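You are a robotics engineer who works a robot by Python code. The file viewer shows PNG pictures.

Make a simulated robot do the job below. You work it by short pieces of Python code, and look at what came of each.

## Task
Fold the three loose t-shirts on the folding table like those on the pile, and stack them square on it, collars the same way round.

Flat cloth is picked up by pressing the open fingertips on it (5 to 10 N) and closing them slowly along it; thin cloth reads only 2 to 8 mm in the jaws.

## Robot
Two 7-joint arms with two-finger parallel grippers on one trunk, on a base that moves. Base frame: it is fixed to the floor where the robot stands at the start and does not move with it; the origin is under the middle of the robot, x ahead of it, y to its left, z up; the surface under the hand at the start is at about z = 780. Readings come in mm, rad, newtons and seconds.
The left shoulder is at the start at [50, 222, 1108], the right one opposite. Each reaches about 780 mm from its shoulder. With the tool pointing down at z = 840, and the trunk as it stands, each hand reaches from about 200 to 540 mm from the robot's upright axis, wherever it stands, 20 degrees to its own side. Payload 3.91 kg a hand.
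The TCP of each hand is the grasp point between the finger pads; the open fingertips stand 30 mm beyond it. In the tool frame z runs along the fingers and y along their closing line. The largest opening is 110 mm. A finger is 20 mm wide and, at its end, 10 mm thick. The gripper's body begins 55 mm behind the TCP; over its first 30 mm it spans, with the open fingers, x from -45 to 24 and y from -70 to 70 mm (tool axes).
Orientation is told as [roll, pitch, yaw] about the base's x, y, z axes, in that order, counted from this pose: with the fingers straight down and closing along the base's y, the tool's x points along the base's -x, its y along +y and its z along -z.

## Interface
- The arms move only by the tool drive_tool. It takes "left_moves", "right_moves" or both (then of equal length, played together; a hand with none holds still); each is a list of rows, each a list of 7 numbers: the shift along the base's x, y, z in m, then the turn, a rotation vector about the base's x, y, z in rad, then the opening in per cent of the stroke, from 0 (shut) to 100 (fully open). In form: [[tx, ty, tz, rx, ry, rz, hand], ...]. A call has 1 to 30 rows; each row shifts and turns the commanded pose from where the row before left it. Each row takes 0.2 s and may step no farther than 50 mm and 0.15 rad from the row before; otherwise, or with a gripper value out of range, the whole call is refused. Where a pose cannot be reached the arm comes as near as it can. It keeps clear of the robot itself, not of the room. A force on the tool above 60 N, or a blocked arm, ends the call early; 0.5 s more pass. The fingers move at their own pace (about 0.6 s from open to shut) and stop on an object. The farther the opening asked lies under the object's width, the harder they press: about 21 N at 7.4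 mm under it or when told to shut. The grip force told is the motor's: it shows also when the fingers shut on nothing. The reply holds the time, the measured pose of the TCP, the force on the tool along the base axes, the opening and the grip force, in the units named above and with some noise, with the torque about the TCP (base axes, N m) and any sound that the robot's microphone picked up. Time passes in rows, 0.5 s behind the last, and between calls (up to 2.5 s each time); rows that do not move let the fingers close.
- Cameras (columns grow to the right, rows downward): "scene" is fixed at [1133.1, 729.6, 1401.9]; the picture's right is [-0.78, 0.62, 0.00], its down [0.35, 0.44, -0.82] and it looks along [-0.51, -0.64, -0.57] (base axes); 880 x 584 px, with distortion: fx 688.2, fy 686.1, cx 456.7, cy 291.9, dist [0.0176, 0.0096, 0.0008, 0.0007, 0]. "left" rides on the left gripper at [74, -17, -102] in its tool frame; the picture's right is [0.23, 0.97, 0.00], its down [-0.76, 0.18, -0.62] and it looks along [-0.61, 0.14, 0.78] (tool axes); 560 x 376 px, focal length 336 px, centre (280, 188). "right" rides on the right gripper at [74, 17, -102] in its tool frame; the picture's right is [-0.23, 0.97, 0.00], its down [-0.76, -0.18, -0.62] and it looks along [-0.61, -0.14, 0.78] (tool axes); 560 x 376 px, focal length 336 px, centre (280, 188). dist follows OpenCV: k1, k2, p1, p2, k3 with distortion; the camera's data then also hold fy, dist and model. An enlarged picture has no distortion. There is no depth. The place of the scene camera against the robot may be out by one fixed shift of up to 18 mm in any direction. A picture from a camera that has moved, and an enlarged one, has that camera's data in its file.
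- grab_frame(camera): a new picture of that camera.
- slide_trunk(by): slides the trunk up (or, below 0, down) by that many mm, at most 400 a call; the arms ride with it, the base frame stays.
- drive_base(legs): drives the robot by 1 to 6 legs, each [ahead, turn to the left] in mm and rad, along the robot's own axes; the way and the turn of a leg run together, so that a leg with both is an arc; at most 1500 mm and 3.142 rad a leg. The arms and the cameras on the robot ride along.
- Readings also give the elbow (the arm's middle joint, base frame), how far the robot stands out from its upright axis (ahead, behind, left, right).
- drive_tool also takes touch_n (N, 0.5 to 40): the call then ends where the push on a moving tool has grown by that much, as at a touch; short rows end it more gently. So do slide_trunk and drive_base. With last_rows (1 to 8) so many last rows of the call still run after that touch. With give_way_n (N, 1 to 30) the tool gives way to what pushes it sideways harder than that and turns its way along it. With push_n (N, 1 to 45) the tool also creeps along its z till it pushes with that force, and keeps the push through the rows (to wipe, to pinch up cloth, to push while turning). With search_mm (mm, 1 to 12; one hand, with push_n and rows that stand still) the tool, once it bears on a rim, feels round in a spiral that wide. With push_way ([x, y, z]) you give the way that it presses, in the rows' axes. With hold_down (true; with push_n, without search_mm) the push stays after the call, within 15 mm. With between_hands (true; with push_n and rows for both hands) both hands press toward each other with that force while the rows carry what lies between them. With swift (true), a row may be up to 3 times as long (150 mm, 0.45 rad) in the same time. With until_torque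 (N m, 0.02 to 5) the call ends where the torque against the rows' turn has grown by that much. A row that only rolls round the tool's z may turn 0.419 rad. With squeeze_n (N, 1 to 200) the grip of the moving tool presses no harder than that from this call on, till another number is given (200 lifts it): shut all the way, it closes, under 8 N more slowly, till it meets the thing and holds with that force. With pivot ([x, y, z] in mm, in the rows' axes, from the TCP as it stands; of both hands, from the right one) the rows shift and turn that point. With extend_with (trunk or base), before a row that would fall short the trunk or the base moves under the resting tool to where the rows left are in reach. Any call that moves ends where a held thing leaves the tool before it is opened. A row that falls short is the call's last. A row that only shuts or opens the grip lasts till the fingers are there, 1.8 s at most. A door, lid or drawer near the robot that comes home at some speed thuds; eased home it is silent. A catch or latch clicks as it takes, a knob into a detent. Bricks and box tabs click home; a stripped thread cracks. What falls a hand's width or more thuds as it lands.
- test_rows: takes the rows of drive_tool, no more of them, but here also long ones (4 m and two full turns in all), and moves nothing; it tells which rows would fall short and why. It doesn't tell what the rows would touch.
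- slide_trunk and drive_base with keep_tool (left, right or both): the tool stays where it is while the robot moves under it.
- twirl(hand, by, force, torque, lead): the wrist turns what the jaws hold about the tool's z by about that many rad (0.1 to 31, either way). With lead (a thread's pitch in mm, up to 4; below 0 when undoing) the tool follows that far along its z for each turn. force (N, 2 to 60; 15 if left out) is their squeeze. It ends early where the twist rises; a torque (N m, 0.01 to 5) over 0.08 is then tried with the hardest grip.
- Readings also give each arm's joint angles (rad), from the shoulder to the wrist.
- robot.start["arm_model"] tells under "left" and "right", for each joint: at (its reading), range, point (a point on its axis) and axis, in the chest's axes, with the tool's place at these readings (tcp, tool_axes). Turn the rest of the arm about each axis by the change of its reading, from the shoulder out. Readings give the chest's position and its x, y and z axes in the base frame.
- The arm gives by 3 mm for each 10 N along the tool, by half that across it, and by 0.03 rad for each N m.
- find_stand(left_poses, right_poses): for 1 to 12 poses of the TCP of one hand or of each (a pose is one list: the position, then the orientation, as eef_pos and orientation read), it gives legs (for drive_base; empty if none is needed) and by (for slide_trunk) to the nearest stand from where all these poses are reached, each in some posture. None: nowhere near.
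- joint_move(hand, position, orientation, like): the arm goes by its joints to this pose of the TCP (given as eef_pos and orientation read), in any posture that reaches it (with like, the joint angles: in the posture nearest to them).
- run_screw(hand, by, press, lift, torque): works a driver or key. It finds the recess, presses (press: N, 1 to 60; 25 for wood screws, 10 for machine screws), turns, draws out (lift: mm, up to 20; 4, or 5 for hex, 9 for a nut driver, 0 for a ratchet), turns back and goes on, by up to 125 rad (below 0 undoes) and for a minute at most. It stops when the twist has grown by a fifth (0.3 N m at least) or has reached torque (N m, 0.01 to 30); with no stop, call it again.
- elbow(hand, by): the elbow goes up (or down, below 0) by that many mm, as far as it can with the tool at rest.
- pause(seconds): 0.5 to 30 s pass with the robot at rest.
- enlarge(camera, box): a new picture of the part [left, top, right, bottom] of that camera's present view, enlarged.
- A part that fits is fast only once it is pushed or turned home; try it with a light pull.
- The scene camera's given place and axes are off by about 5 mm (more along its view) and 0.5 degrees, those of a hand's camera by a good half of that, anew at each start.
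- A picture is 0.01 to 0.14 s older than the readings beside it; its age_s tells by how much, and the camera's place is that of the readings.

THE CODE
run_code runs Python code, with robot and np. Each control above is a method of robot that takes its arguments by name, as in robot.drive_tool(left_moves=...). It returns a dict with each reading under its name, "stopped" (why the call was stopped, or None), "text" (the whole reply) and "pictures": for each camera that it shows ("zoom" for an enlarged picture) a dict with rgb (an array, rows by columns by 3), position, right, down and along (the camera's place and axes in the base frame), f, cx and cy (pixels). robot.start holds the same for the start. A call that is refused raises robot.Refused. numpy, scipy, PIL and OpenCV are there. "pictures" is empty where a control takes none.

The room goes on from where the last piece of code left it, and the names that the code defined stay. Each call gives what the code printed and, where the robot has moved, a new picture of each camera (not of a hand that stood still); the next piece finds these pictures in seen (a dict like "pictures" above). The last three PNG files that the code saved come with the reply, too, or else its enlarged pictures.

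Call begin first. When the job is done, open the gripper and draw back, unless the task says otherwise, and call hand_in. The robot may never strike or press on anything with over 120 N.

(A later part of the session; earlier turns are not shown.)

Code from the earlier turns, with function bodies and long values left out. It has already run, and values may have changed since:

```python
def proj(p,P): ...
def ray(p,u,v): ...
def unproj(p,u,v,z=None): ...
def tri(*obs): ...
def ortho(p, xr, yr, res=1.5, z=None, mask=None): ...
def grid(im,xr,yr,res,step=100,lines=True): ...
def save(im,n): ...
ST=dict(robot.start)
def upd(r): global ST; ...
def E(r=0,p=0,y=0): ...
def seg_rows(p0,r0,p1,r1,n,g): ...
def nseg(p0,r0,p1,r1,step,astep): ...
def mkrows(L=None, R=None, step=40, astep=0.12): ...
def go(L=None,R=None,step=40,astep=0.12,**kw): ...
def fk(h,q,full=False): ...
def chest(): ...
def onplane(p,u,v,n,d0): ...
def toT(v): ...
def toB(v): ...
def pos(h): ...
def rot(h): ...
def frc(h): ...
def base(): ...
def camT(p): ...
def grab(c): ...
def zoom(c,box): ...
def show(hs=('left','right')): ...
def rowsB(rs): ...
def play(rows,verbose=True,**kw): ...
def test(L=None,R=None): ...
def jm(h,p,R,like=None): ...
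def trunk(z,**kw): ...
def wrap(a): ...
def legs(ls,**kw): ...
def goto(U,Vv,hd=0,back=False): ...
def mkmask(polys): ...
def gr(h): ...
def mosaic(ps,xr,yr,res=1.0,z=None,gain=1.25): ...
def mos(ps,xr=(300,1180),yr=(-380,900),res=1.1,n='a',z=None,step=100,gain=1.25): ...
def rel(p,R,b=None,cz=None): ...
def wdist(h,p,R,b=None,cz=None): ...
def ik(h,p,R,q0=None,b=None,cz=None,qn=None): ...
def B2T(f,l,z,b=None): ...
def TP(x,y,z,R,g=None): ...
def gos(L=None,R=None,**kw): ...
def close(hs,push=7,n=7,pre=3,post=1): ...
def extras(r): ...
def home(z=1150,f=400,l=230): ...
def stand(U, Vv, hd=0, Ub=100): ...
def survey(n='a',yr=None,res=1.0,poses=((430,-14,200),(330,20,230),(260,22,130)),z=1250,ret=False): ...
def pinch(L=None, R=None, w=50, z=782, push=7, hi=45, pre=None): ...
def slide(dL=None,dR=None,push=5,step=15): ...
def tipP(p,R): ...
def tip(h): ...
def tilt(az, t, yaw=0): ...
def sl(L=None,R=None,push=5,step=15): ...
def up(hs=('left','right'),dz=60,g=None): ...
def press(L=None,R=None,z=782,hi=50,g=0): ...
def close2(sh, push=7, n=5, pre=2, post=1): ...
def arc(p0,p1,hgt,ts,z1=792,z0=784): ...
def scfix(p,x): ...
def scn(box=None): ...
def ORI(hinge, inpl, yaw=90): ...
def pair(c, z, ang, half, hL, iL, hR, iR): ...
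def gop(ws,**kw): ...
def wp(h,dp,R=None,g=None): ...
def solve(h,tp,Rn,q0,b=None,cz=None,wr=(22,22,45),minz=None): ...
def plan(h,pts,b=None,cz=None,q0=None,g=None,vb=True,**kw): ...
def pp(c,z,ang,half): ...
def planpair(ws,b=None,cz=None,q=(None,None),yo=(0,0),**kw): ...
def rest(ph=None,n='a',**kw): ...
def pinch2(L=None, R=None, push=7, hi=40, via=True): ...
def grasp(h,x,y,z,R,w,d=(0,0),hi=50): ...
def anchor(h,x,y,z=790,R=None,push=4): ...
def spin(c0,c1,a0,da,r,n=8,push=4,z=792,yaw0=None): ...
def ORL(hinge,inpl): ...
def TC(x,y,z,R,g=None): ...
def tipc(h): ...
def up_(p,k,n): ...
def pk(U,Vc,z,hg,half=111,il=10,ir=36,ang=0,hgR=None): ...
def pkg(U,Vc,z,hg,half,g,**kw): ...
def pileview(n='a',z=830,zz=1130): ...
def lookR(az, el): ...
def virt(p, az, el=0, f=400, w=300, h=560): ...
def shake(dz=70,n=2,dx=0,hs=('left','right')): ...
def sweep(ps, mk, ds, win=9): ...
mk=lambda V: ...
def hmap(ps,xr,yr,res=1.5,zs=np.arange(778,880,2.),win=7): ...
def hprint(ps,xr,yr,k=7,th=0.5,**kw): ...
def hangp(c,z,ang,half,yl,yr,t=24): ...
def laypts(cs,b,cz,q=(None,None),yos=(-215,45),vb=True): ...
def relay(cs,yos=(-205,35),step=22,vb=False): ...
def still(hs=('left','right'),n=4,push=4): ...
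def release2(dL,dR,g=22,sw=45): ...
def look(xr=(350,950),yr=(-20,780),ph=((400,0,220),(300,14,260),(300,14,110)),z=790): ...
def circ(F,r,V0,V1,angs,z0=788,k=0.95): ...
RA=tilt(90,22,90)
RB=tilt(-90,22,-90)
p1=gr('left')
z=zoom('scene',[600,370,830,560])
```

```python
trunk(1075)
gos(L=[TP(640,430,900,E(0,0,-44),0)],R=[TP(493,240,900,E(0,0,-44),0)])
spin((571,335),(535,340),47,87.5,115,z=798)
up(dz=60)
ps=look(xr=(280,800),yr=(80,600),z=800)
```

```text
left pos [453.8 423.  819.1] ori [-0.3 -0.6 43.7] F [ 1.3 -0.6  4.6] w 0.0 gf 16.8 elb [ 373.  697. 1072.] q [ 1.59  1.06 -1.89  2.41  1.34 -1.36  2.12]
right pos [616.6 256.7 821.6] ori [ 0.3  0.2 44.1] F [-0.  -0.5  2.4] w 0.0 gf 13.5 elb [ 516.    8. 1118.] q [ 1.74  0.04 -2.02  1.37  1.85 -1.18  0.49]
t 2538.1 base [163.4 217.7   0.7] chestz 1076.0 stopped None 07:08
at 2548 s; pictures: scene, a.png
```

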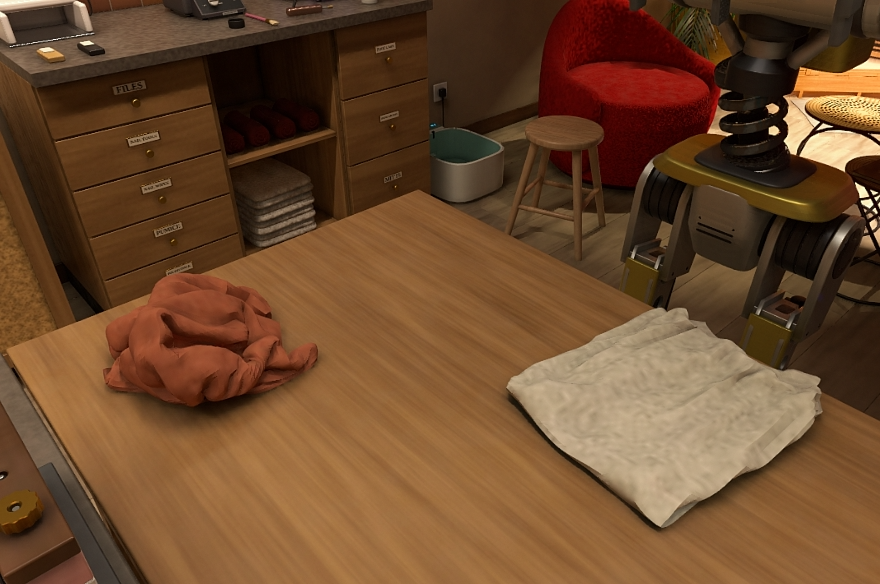

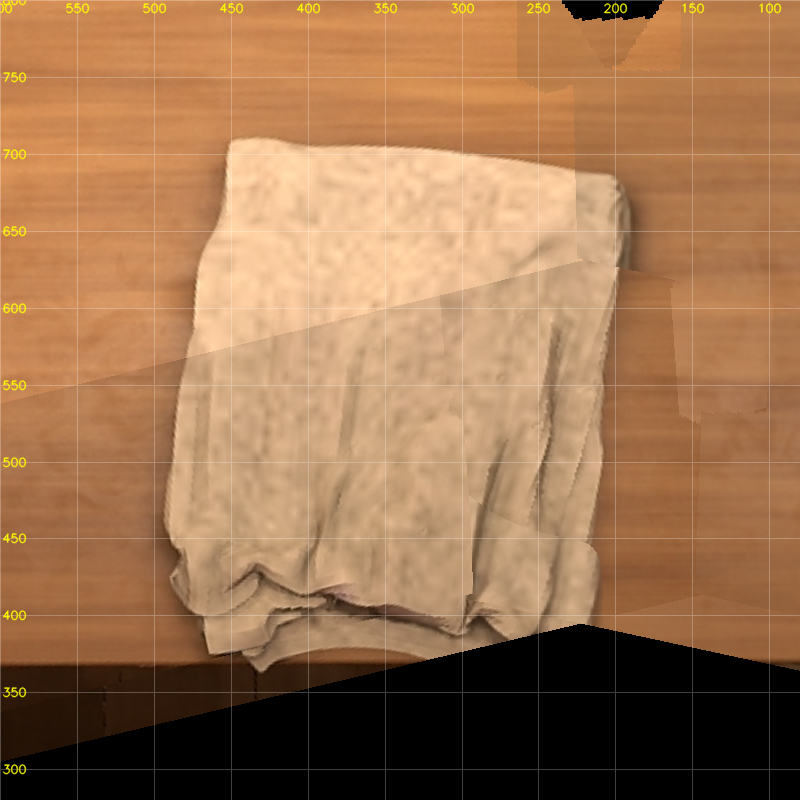

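```python
trunk(1075)
gos(L=[TP(545,450,900,E(0,0,0),0)],R=[TP(535,230,900,E(0,0,0),0)])
spin((535,340),(473,345),85,5,103,n=5,z=798,yaw0=0,push=5)
up(dz=60)
home(1150,f=330); legs([[-130,0]])
ps=look(xr=(240,760),yr=(80,600),z=795)
```

```text
left pos [474.  446.8 819.1] ori [0.1 0.1 4.9] F [ 1.2 -0.3  3.2] w 0.0 gf 15.3 elb [ 360.  696. 1098.] q [ 1.75  1.1  -2.05  2.33  1.4  -1.28  1.31]
right pos [473.  243.3 817.1] ori [-0.3 -0.3  5. ] F [ 0.6 -0.   2.1] w 0.0 gf 15.7 elb [ 490.   28. 1198.] q [ 2.03 -0.04 -2.21  1.96  1.83 -0.83  1.68]
t 2557.5 base [163.4 217.7   0.7] chestz 1077.9 stopped None 07:09
at 2572 s; pictures: scene, right, left, a.png
```

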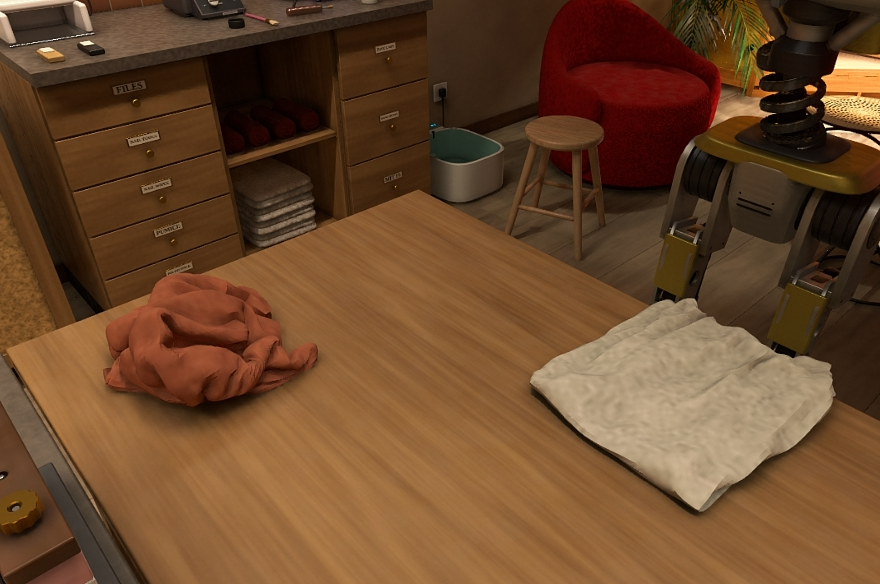

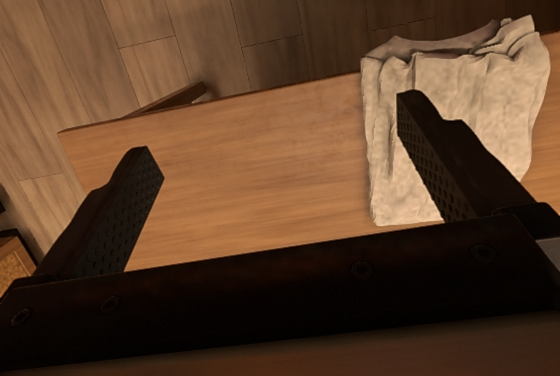

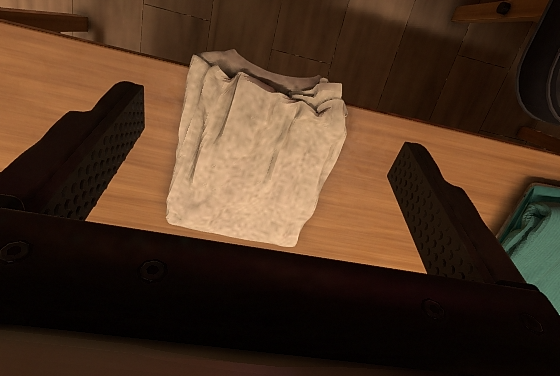

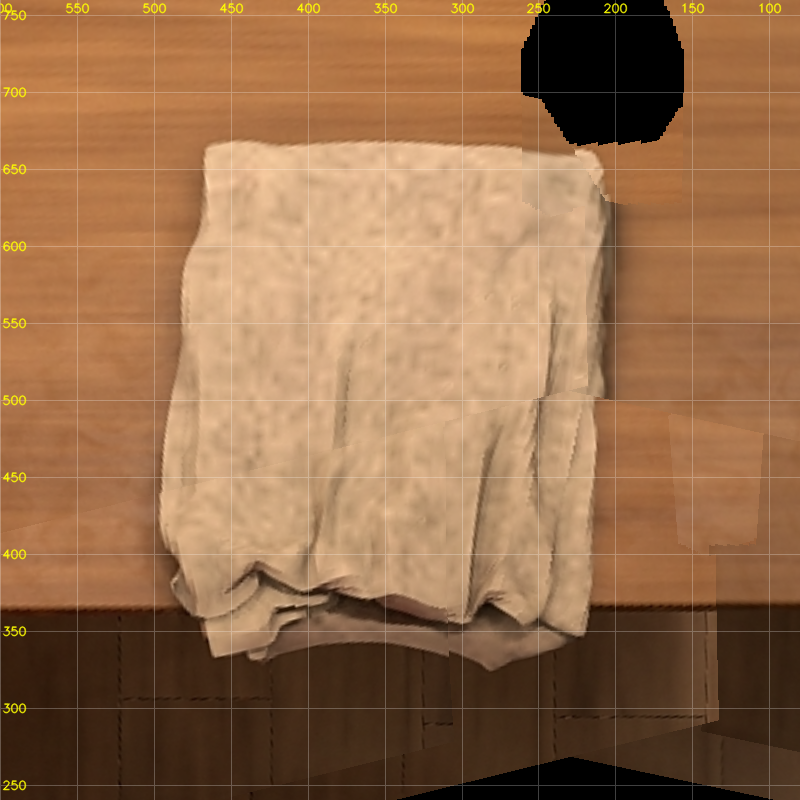

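```python
trunk(1075)
gos(L=[TP(450,455,900,E(0,0,0),0)],R=[TP(450,250,900,E(0,0,0),0)])
press(L=(448,450,E(0,0,0),798),R=(448,248,E(0,0,0),796))
still(n=6,push=8); print(tip('left'),tip('right'))
sl(L=[(414,449)],R=[(420,247)],push=8,step=6)
up(dz=60)
home(1150,f=330)
ps=look(xr=(240,760),yr=(80,600),z=795)
```

```text
[448.73 448.71 789.6 ] [448.9  249.18 785.27]
  left tip [416.5 449.9 788.3] F [ 2.9 -1.3  7.2]
  right tip [420.  248.1 785.7] F [ 3.  -0.4  8.4]
at 2594 s; pictures: scene, a.png
```

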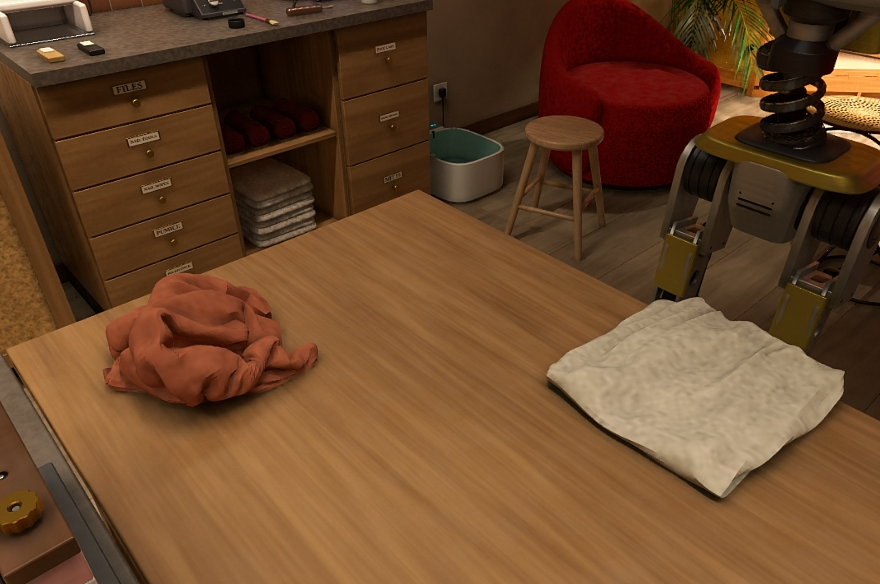

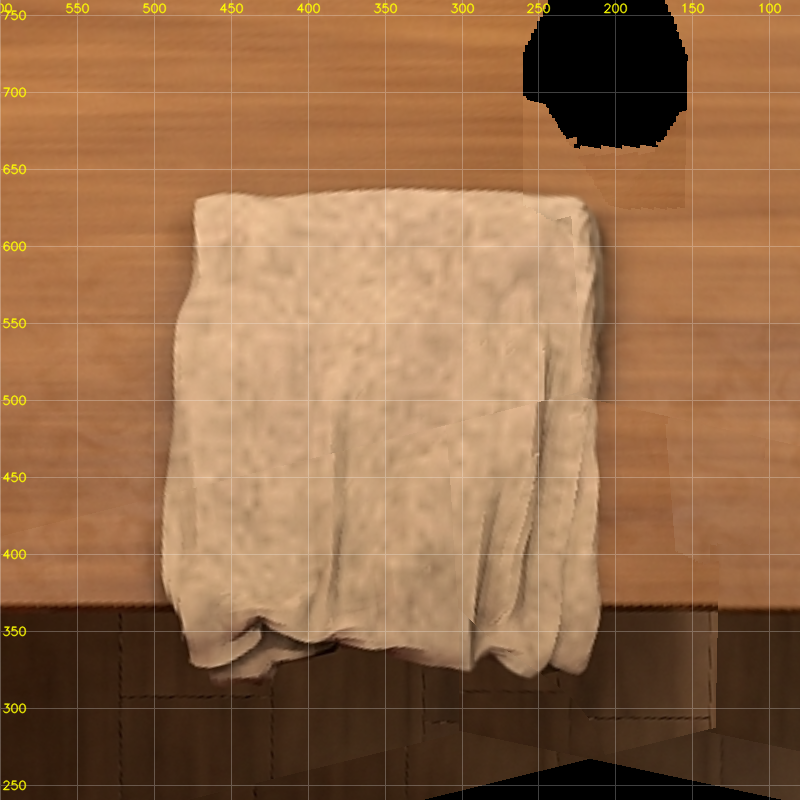

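```python
home(1150,f=330)
goto(-236,360,0,back=True); print(base())
trunk(1030)
a=[pkg(190,360,950,25,150,100),pkg(230,360,860,60,120,100),pkg(270,360,776,88,92,100)]
r=test(L=[x[0] for x in a],R=[x[1] for x in a]); print(r['text'] if isinstance(r,dict) else r)
```

```text
[-231.04  356.23    0.05]
  test: every row is in reach
True
at 2604 s; pictures: scene, right, left
```

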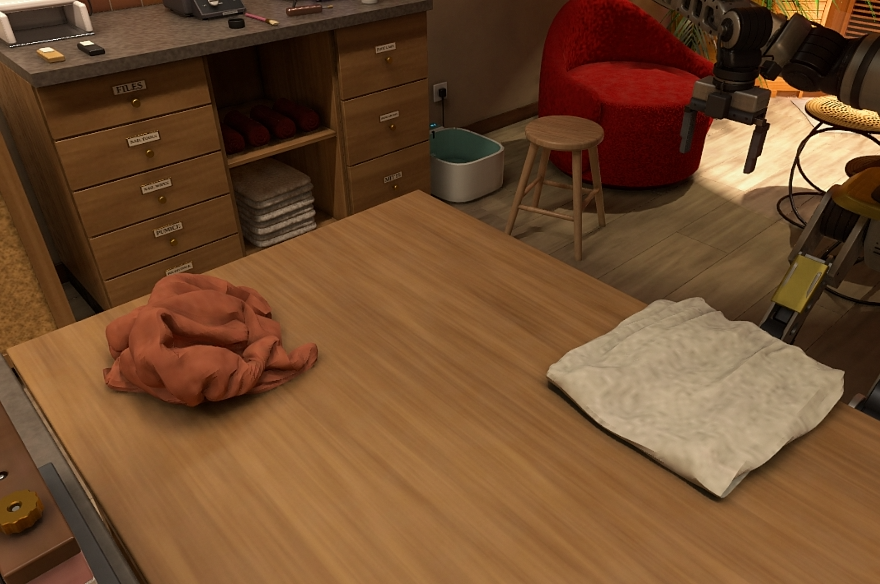

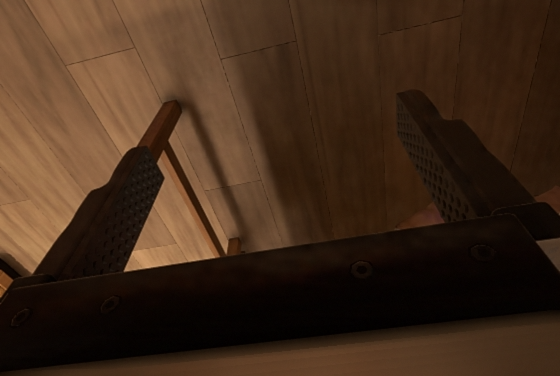

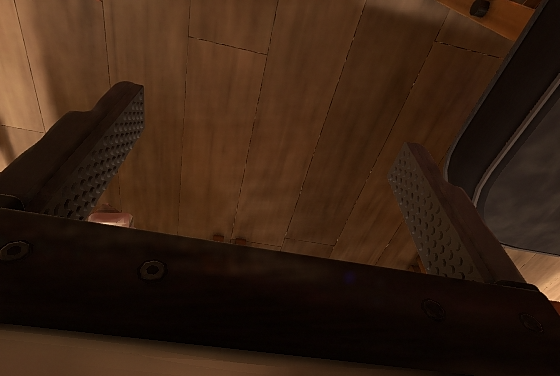

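```python
gos(L=[x[0] for x in a],R=[x[1] for x in a]); show()
pl=gr('left');pr=gr('right')
save(np.hstack([np.rot90(pl['rgb'],1),np.rot90(pr['rgb'],-1)]),'b')
```

```text
left pos [240.5 448.5 775.9] ori [ 88.1   0.2 -80.2] F [-0.4 -0.3  0. ] w 110.1 gf 0.1 elb [110. 611. 983.] q [ 1.48  0.16 -2.4   1.88 -0.02 -1.93  0.83]
right pos [245.7 251.6 776.3] ori [-88.6  -1.3 126. ] F [-0.5 -0.1 -0.6] w 110.1 gf 0.0 elb [-52. -86. 884.] q [ 0.74  0.92 -1.44  1.92 -1.22 -0.52  0.65]
t 2610.1 base [-231.   356.2    0.1] chestz 1026.2 stopped None 07:13
at 2610 s; pictures: scene, right, left, b.png
```

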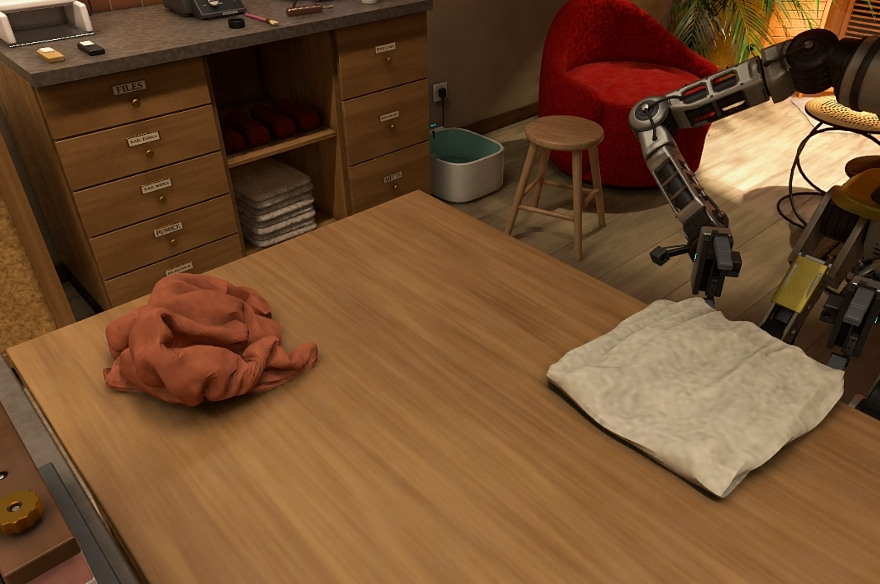

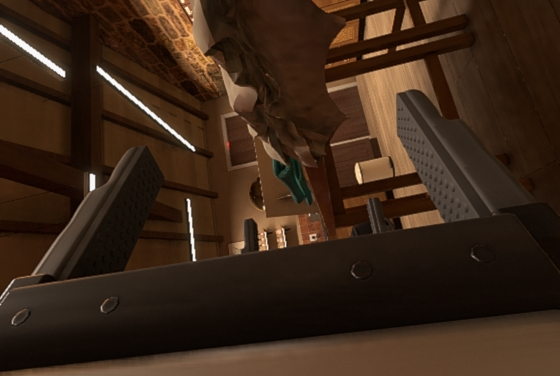

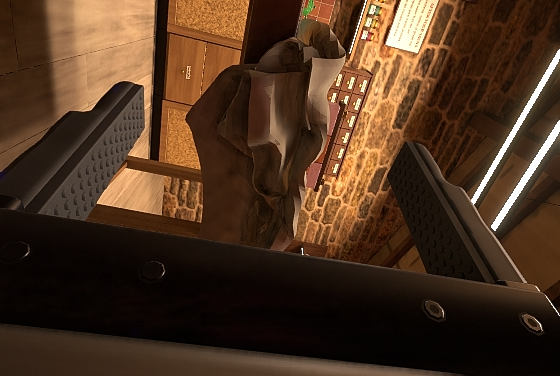

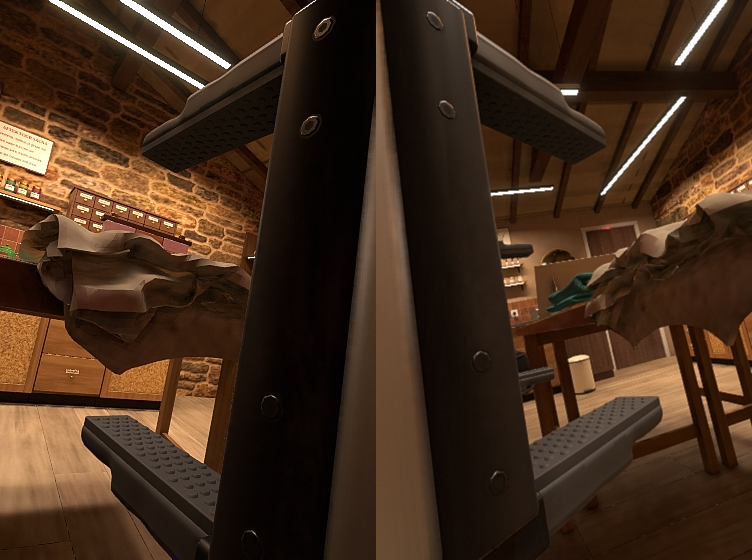

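```python
def pk2(UL,UR,Vc,z,hg,half,g):
    l=pkg(UL,Vc,z,hg,half,g)[0]; r=pkg(UR,Vc,z,hg,half,g)[1]; return l,r
a=[pk2(280,280,360,771,88,92,100),pk2(357,353,360,771,88,92,100)]
gos(L=[x[0] for x in a],R=[x[1] for x in a],step=15,touch_n=8); show()
a=[pk2(357,353,360,833,88,92,100)]
gos(L=[x[0] for x in a],R=[x[1] for x in a],step=10); show()
pl=gr('left');pr=gr('right')
save(np.hstack([np.rot90(pl['rgb'],1),np.rot90(pr['rgb'],-1)]),'b')
z=zoom('scene',[620,250,880,430]); save(z['rgb'],'c')
```

```text
left pos [327.1 445.5 771. ] ori [ 87.8   0.3 -80. ] F [-0.1 -0.1 -0.3] w 110.1 gf 0.1 elb [102. 641. 952.] q [ 1.35  0.26 -2.17  1.58 -0.19 -1.61  0.63]
right pos [327.8 249.3 770.6] ori [-88.1  -1.1 125.8] F [-0.5 -0.5  0.6] w 110.1 gf 0.1 elb [-14. -57. 875.] q [ 0.82  0.77 -1.37  1.6  -1.4  -0.36  0.9 ]
t 2614.6 base [-231.   356.2    0.1] chestz 1028.5 stopped None 07:14
left pos [327.1 446.2 834.2] ori [ 88.2   0.7 -79.6] F [ 0.6 -0.   1.1] w 110.1 gf 0.2 elb [102. 658. 991.] q [ 1.48  0.32 -2.1   1.73 -0.12 -1.65  0.53]
right pos [329.6 250.3 834.1] ori [-88.4  -1.1 126.3] F [-0.5  0.5  0.8] w 110.1 gf 0.1 elb [ -8. -75. 909.] q [ 0.96  0.84 -1.4   1.74 -1.02 -0.33  0.62]
t 2616.5 base [-231.   356.2    0.1] chestz 1028.5 stopped None 07:14
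at 2617 s; pictures: scene, right, left, b.png, c.png
```

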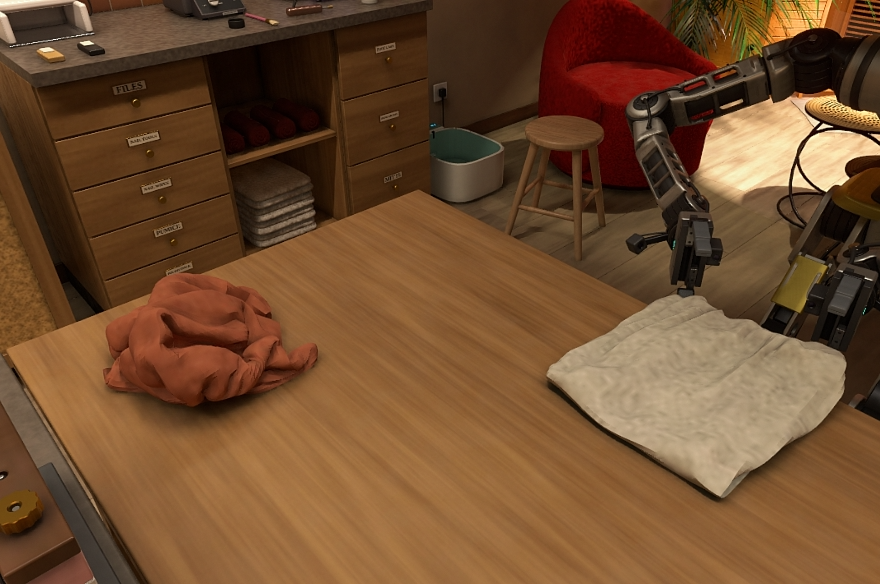

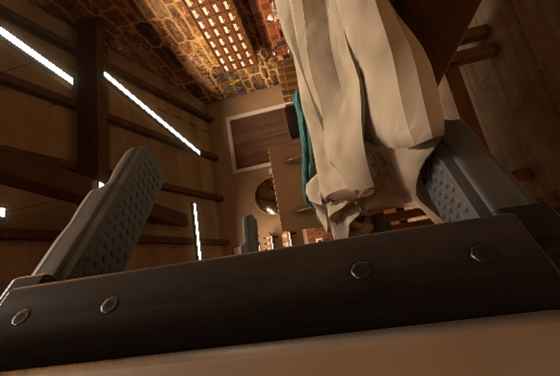

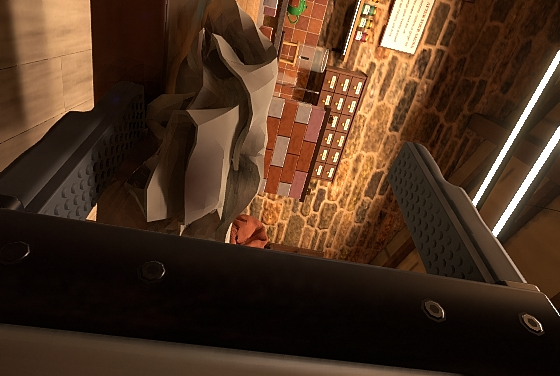

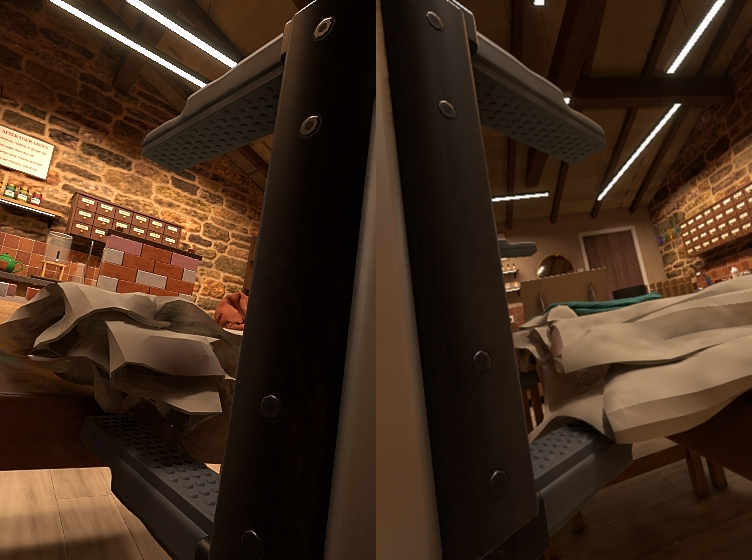

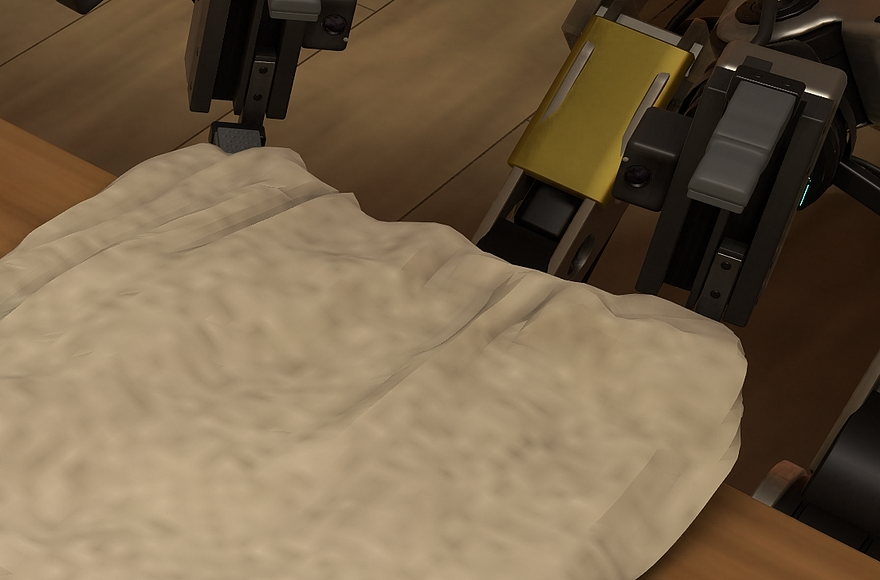

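```python
rows=[[0,0,-0.049/7,0,0,0,float(g)] for g in np.linspace(100,0,8)[1:]]+[[0,0,0,0,0,0,0]]*2
play({'left':rows,'right':rows}); show()
pl=gr('left');pr=gr('right')
save(np.hstack([np.rot90(pl['rgb'],1),np.rot90(pr['rgb'],-1)]),'b')
z=zoom('scene',[620,250,880,430]); save(z['rgb'],'c')
```

```text
left pos [326.1 447.  785.9] ori [ 88.7   0.5 -79.9] F [-1.4  0.5  0.9] w 8.3 gf 21.2 elb [101. 645. 956.] q [ 1.36  0.27 -2.14  1.6  -0.21 -1.63  0.6 ]
right pos [329.2 251.4 785. ] ori [-88.5  -1.3 126.2] F [-0.4 -0.4  0.5] w 6.9 gf 2.6 elb [-17. -58. 878.] q [ 0.82  0.77 -1.34  1.62 -1.37 -0.34  0.87]
t 2619.0 base [-231.   356.2    0.1] chestz 1030.6 stopped None 07:15
at 2619 s; pictures: scene, right, left, b.png, c.png
```

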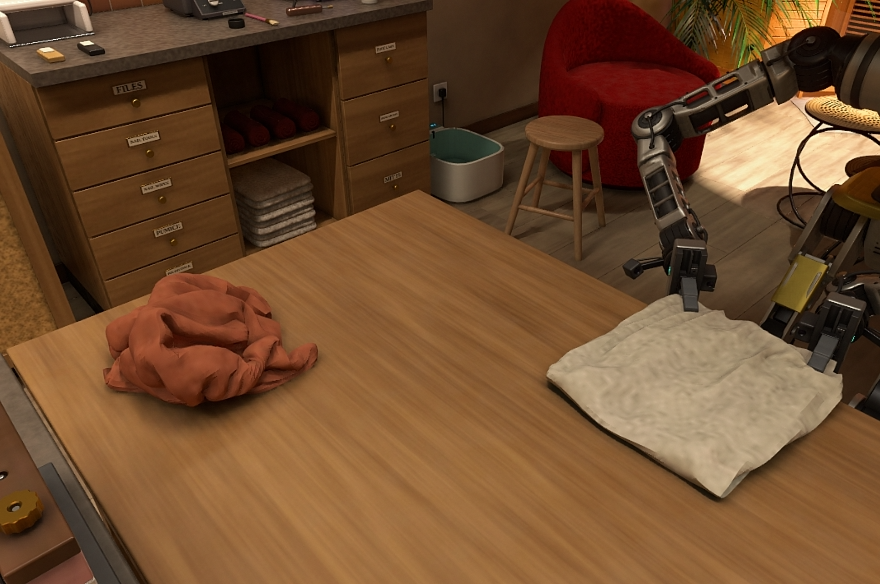

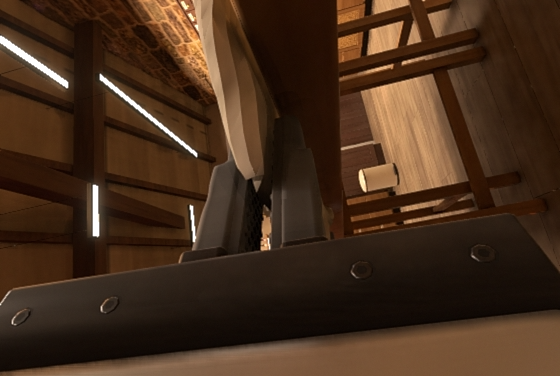

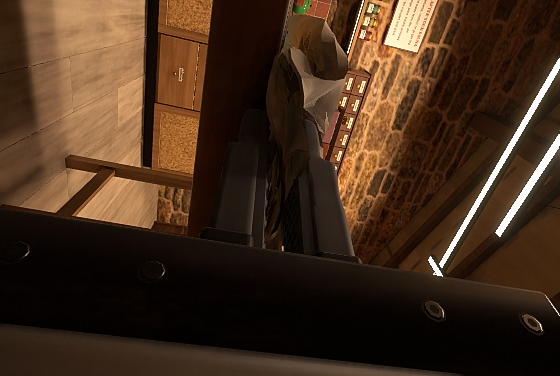

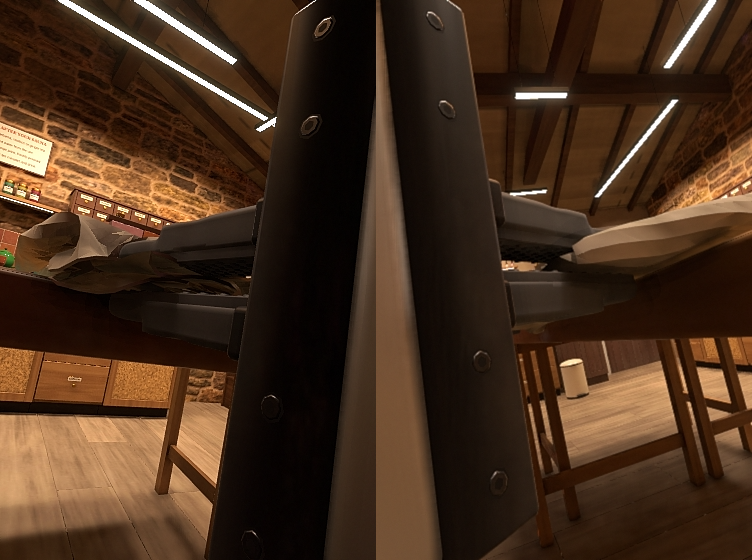

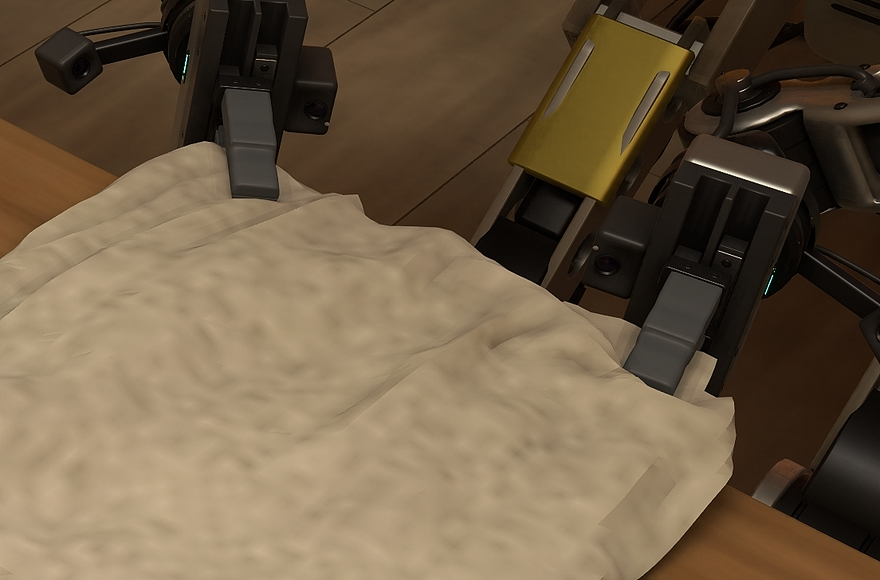

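```python
play({'left':[[0,0,0,0,0,0,0]]*3,'right':[[0,0,0,0,0,0,0]]*3}); print(ST['left_gripper_width'],ST['right_gripper_width'],ST['left_gripper_force'],ST['right_gripper_force'])
HW=92
def mv(ps,step=20,**kw): gos(L=[x[0] for x in ps],R=[x[1] for x in ps],step=step,**kw)
mv([pk(356,360,830,82,HW),pk(390,360,950,55,HW)])
scn([560,150,880,520])
trunk(1240)
mv([pk(330,360,1170,35,HW),pk(230,360,1180,10,HW)]); show()
```

```text
8.3 6.9 20.9 2.9
left pos [ 223.6  444.8 1209.6] ori [ 10.2   9.9 -88.2] F [ 0.9  0.4 -1.2] w 8.0 gf 20.8 elb [  76.  675. 1350.] q [ 1.98  0.39 -1.59  1.59  1.73 -1.8  -0.37]
right pos [ 224.5  250.1 1203.6] ori [-12.1 -35.1  97.1] F [ 0.6  0.2 -0.8] w 6.8 gf 2.5 elb [ -25.  -31. 1430.] q [ 2.51  0.62 -2.47  1.78 -0.36  0.8   1.93]
t 2628.2 base [-231.   356.2    0.1] chestz 1239.1 stopped None 07:17
at 2628 s; pictures: scene, right, left, 2616_zoom.png
```

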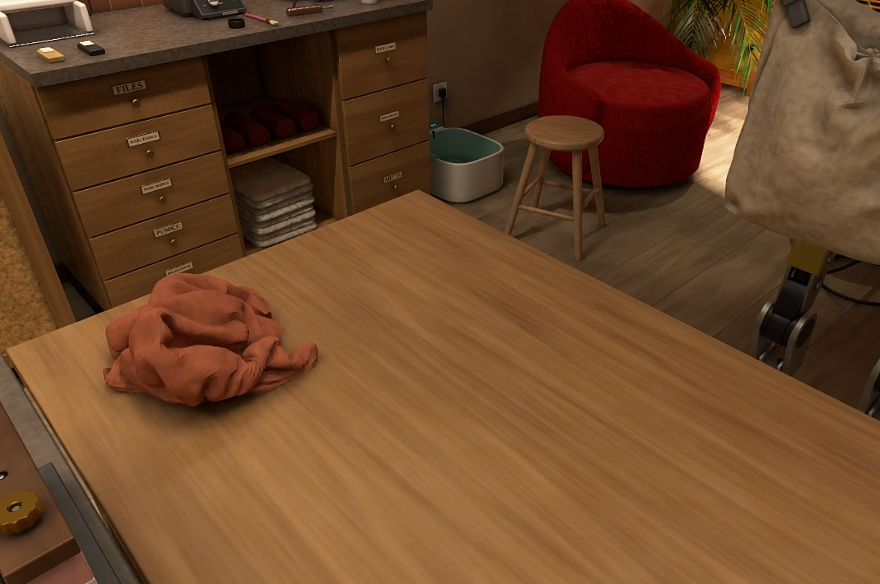

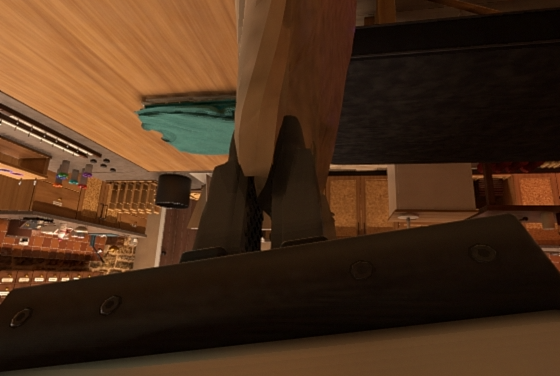

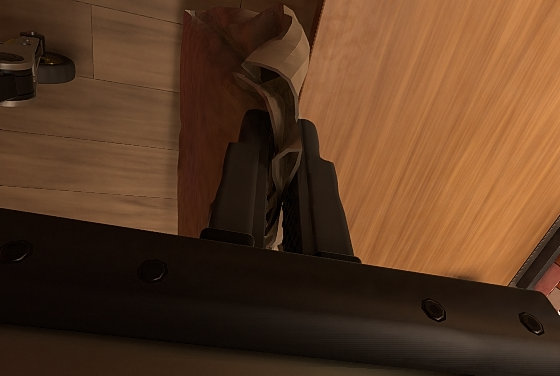

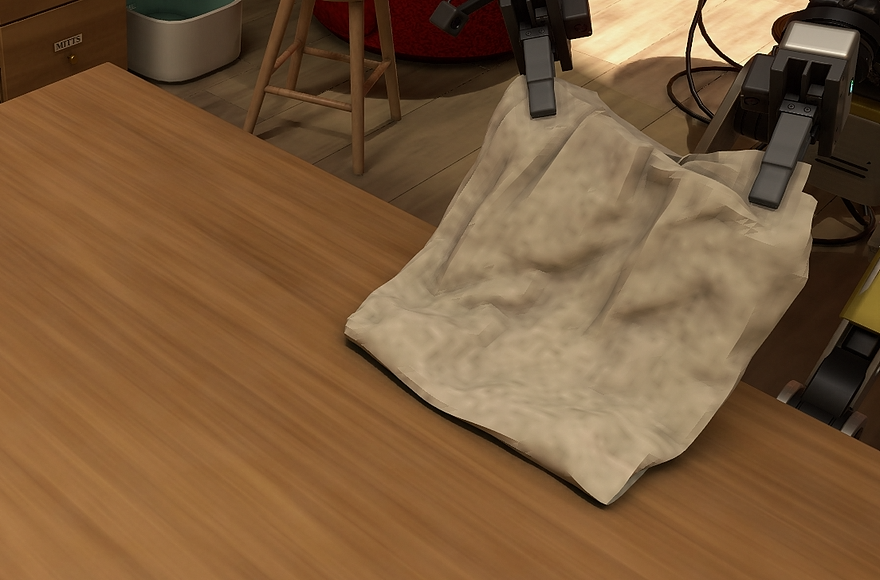

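```python
s=gr('scene')
for u,v in [(727,210),(878,257)]:
    print(onplane(s,u,v,np.array([1.,0,0]),238))
goto(55,565,13); print(base())
b=base(); legs([[(166-b[0])/np.cos(np.radians(b[2])),0]]); show()
```

```text
[238. 232. 905.]
[238. 447. 917.]
[ 54.34 562.71  12.72]
left pos [ 590.4  777.2 1209.5] ori [ 10.1   9.8 -75.3] F [-0.4  0.5 -0.8] w 8.2 gf 20.7 elb [ 394.  964. 1349.] q [ 1.98  0.39 -1.59  1.59  1.72 -1.8  -0.37]
right pos [ 636.7  584.6 1203.8] ori [-12.2 -35.1 110.1] F [ 0.7  0.7 -0.9] w 6.8 gf 2.3 elb [ 456.  259. 1430.] q [ 2.51  0.62 -2.47  1.78 -0.36  0.8   1.93]
t 2637.2 base [165.1 591.   12.8] chestz 1238.1 stopped None 07:19
at 2637 s; pictures: scene, right, left
```

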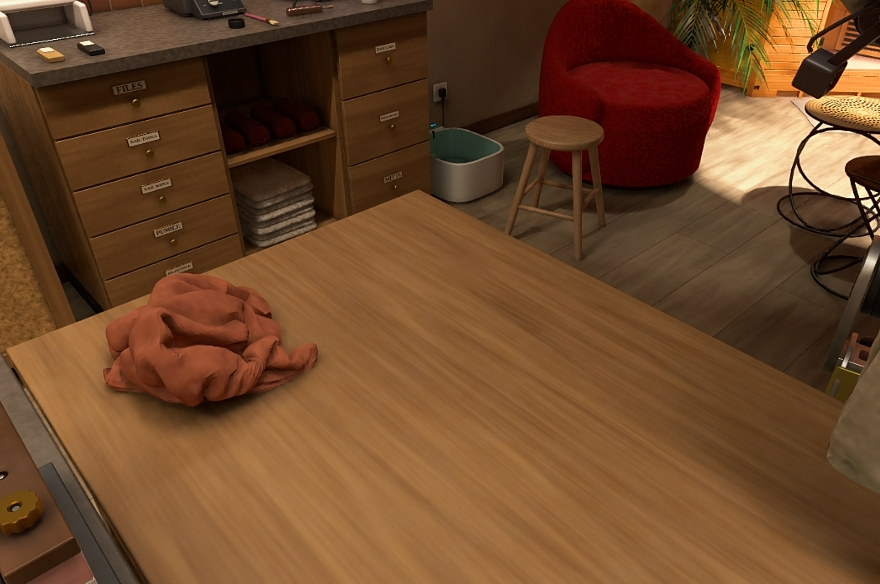

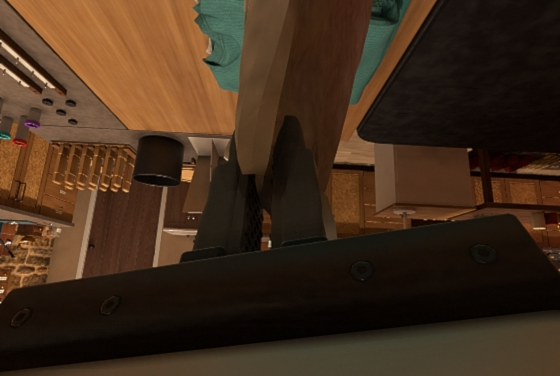

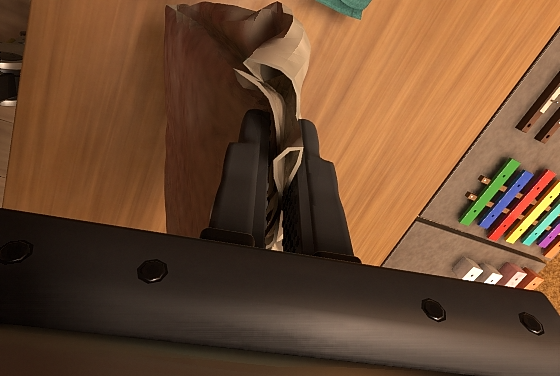

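```python
mv([pk(540,860,1180,10,HW,ang=6),pk(424,1028,1165,5,HW)],step=22); robot.pause(seconds=1.5); show()
pl=gr('left');pr=gr('right')
mos([pl,pr],xr=(330,850),yr=(800,1250),res=0.6,z=840,step=50)
```

```text
NOT MOVED right hand would fall short: row 2 (row 2: the arm would meet the robot's body; short by 51.0 mm and 0.035 rad; another posture of the arm reaches the last pose; with extend_with the robot looks for a place from which the rows are in reach)
Traceback (most recent call last):
  File "code268", line 1, in <module>
    mv([pk(540,860,1180,10,HW,ang=6),pk(424,1028,1165,5,HW)],step=22); robot.pause(seconds=1.5); show()
    ~~^^^^^^^^^^^^^^^^^^^^^^^^^^^^^^^^^^^^^^^^^^^^^^^^^^^^^^^^^^^^^^^
  File "code266", line 3, in mv
    def mv(ps,step=20,**kw): gos(L=[x[0] for x in ps],R=[x[1] for x in ps],step=step,**kw)
                             ~~~^^^^^^^^^^^^^^^^^^^^^^^^^^^^^^^^^^^^^^^^^^^^^^^^^^^^^^^^^^
  File "code26", line 8, in gos
    print('NOT MOVED',r['text']); raise RuntimeError('reach')
                                  ^^^^^^^^^^^^^^^^^^^^^^^^^^^
RuntimeError: reach
at 2639 s; pictures: scene
```

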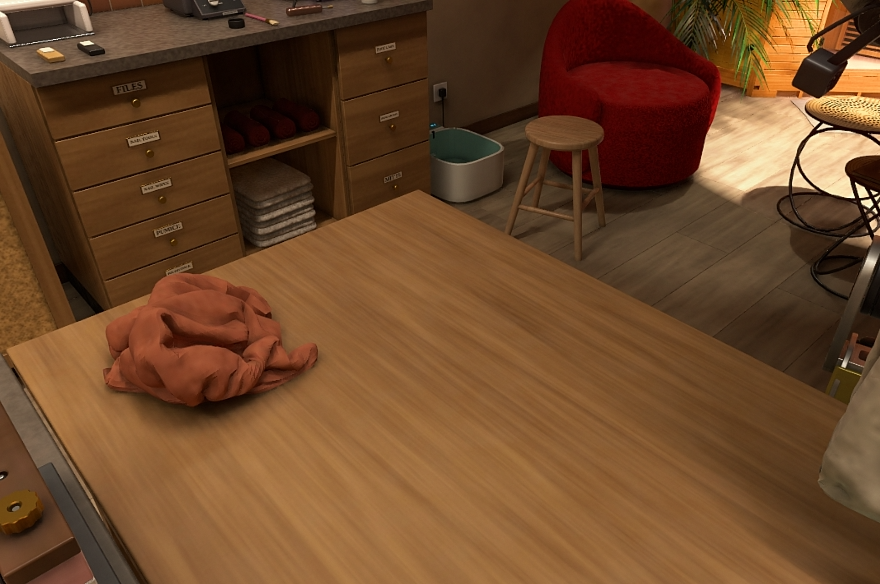

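```python
def tst(ps): return test(L=[x[0] for x in ps],R=[x[1] for x in ps])
for hg,ir in [(-5,36),(-12,36),(5,44),(-5,42)]:
    print(hg,ir); tst([pk(540,860,1180,5,HW,ang=6),pk(424,1028,1165,hg,HW,ir=ir),pk(424,1028,1125,hg,HW,ir=ir),pk(585,1028,1000,0,HW,ir=ir)])
```

```text
-5 36
  test: right hand would fall short: row 2, 3, 4 (row 2: the arm would meet the robot's body; short by 10.0 mm and 0.017 rad; no clear posture reaches the last pose from here; it does with the base 100.0 mm ahead and 0.0 to the left; it does with the tool turned by [0.017, -0.209, -0.157] rad about the base axes; with extend_with the robot looks for a place from which the rows are in reach)
-12 36
  test: every row is in reach
5 44
  test: right hand would fall short: row 2, 3, 4 (row 2: the arm would meet the robot's body; short by 29.0 mm and 0.017 rad; no clear posture reaches the last pose from here; it does with the base 100.0 mm ahead and 0.0 to the left; it does with the tool turned by [0.017, -0.192, -0.175] rad about the base axes; with extend_with the robot looks for a place from which the rows are in reach)
-5 42
  test: every row is in reach
at 2639 s; pictures: scene
```

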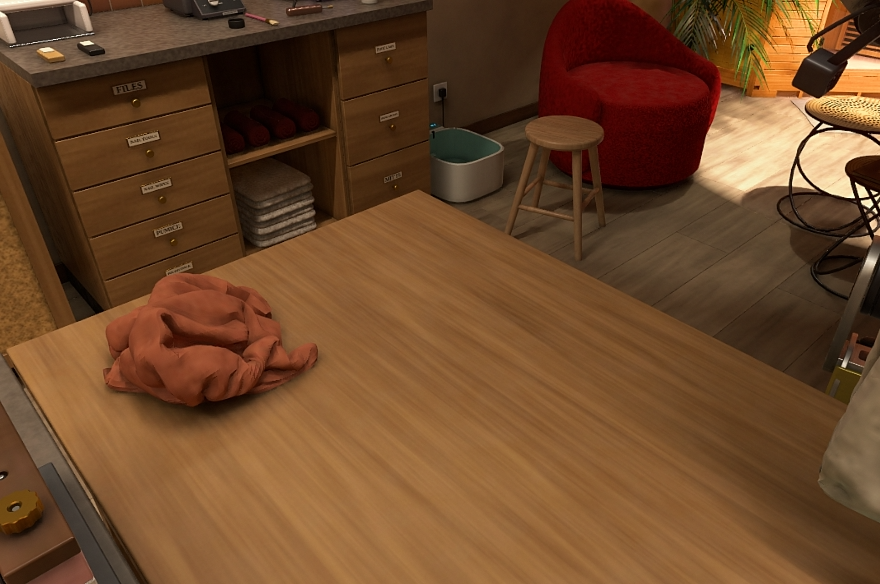

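```python
tst([pk(540,860,1180,5,HW,ang=6),pk(585,1028,1000,0,HW),pk(708,1028,872,8,HW,il=15,ir=42)])
mv([pk(540,860,1180,3,HW,ang=6),pk(430,1028,1165,-12,HW)],step=22); robot.pause(seconds=1.5); show()
pl=gr('left');pr=gr('right')
mos([pl,pr],xr=(330,850),yr=(800,1250),res=0.6,z=840,step=50)
```

```text
test: left hand would fall short: row 3 (row 3: the arm is stretched; short by 5.0 mm and 0.0 rad; the last pose is in reach with the trunk moved by -50.0 mm; with extend_with the robot looks for a place from which the rows are in reach)
right hand would fall short: row 3 (row 3: joint 2 at its end (1 is at the shoulder); short by 65.0 mm and 0.052 rad; the last pose is in reach with the trunk moved by -200.0 mm; with extend_with the robot looks for a place from which the rows are in reach)
left pos [ 437.2 1114.1 1191.3] ori [-12.1  10.1 -92.4] F [ 0.7 -0.8 -0.7] w 8.2 gf 20.7 elb [ 197. 1108. 1308.] q [ 2.27  1.24 -2.    1.64  1.64 -2.02 -1.48]
right pos [ 435.   919.2 1187.9] ori [ 14.4 -35.1  81.6] F [ 0.3  0.6 -0.6] w 6.7 gf 2.2 elb [ 427.  538. 1437.] q [ 2.39 -0.33 -2.08  1.37 -0.13  0.59  2.83]
t 2643.6 base [165.6 591.1  12.8] chestz 1240.3 stopped None 07:22
at 2645 s; pictures: scene, right, left, a.png
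```

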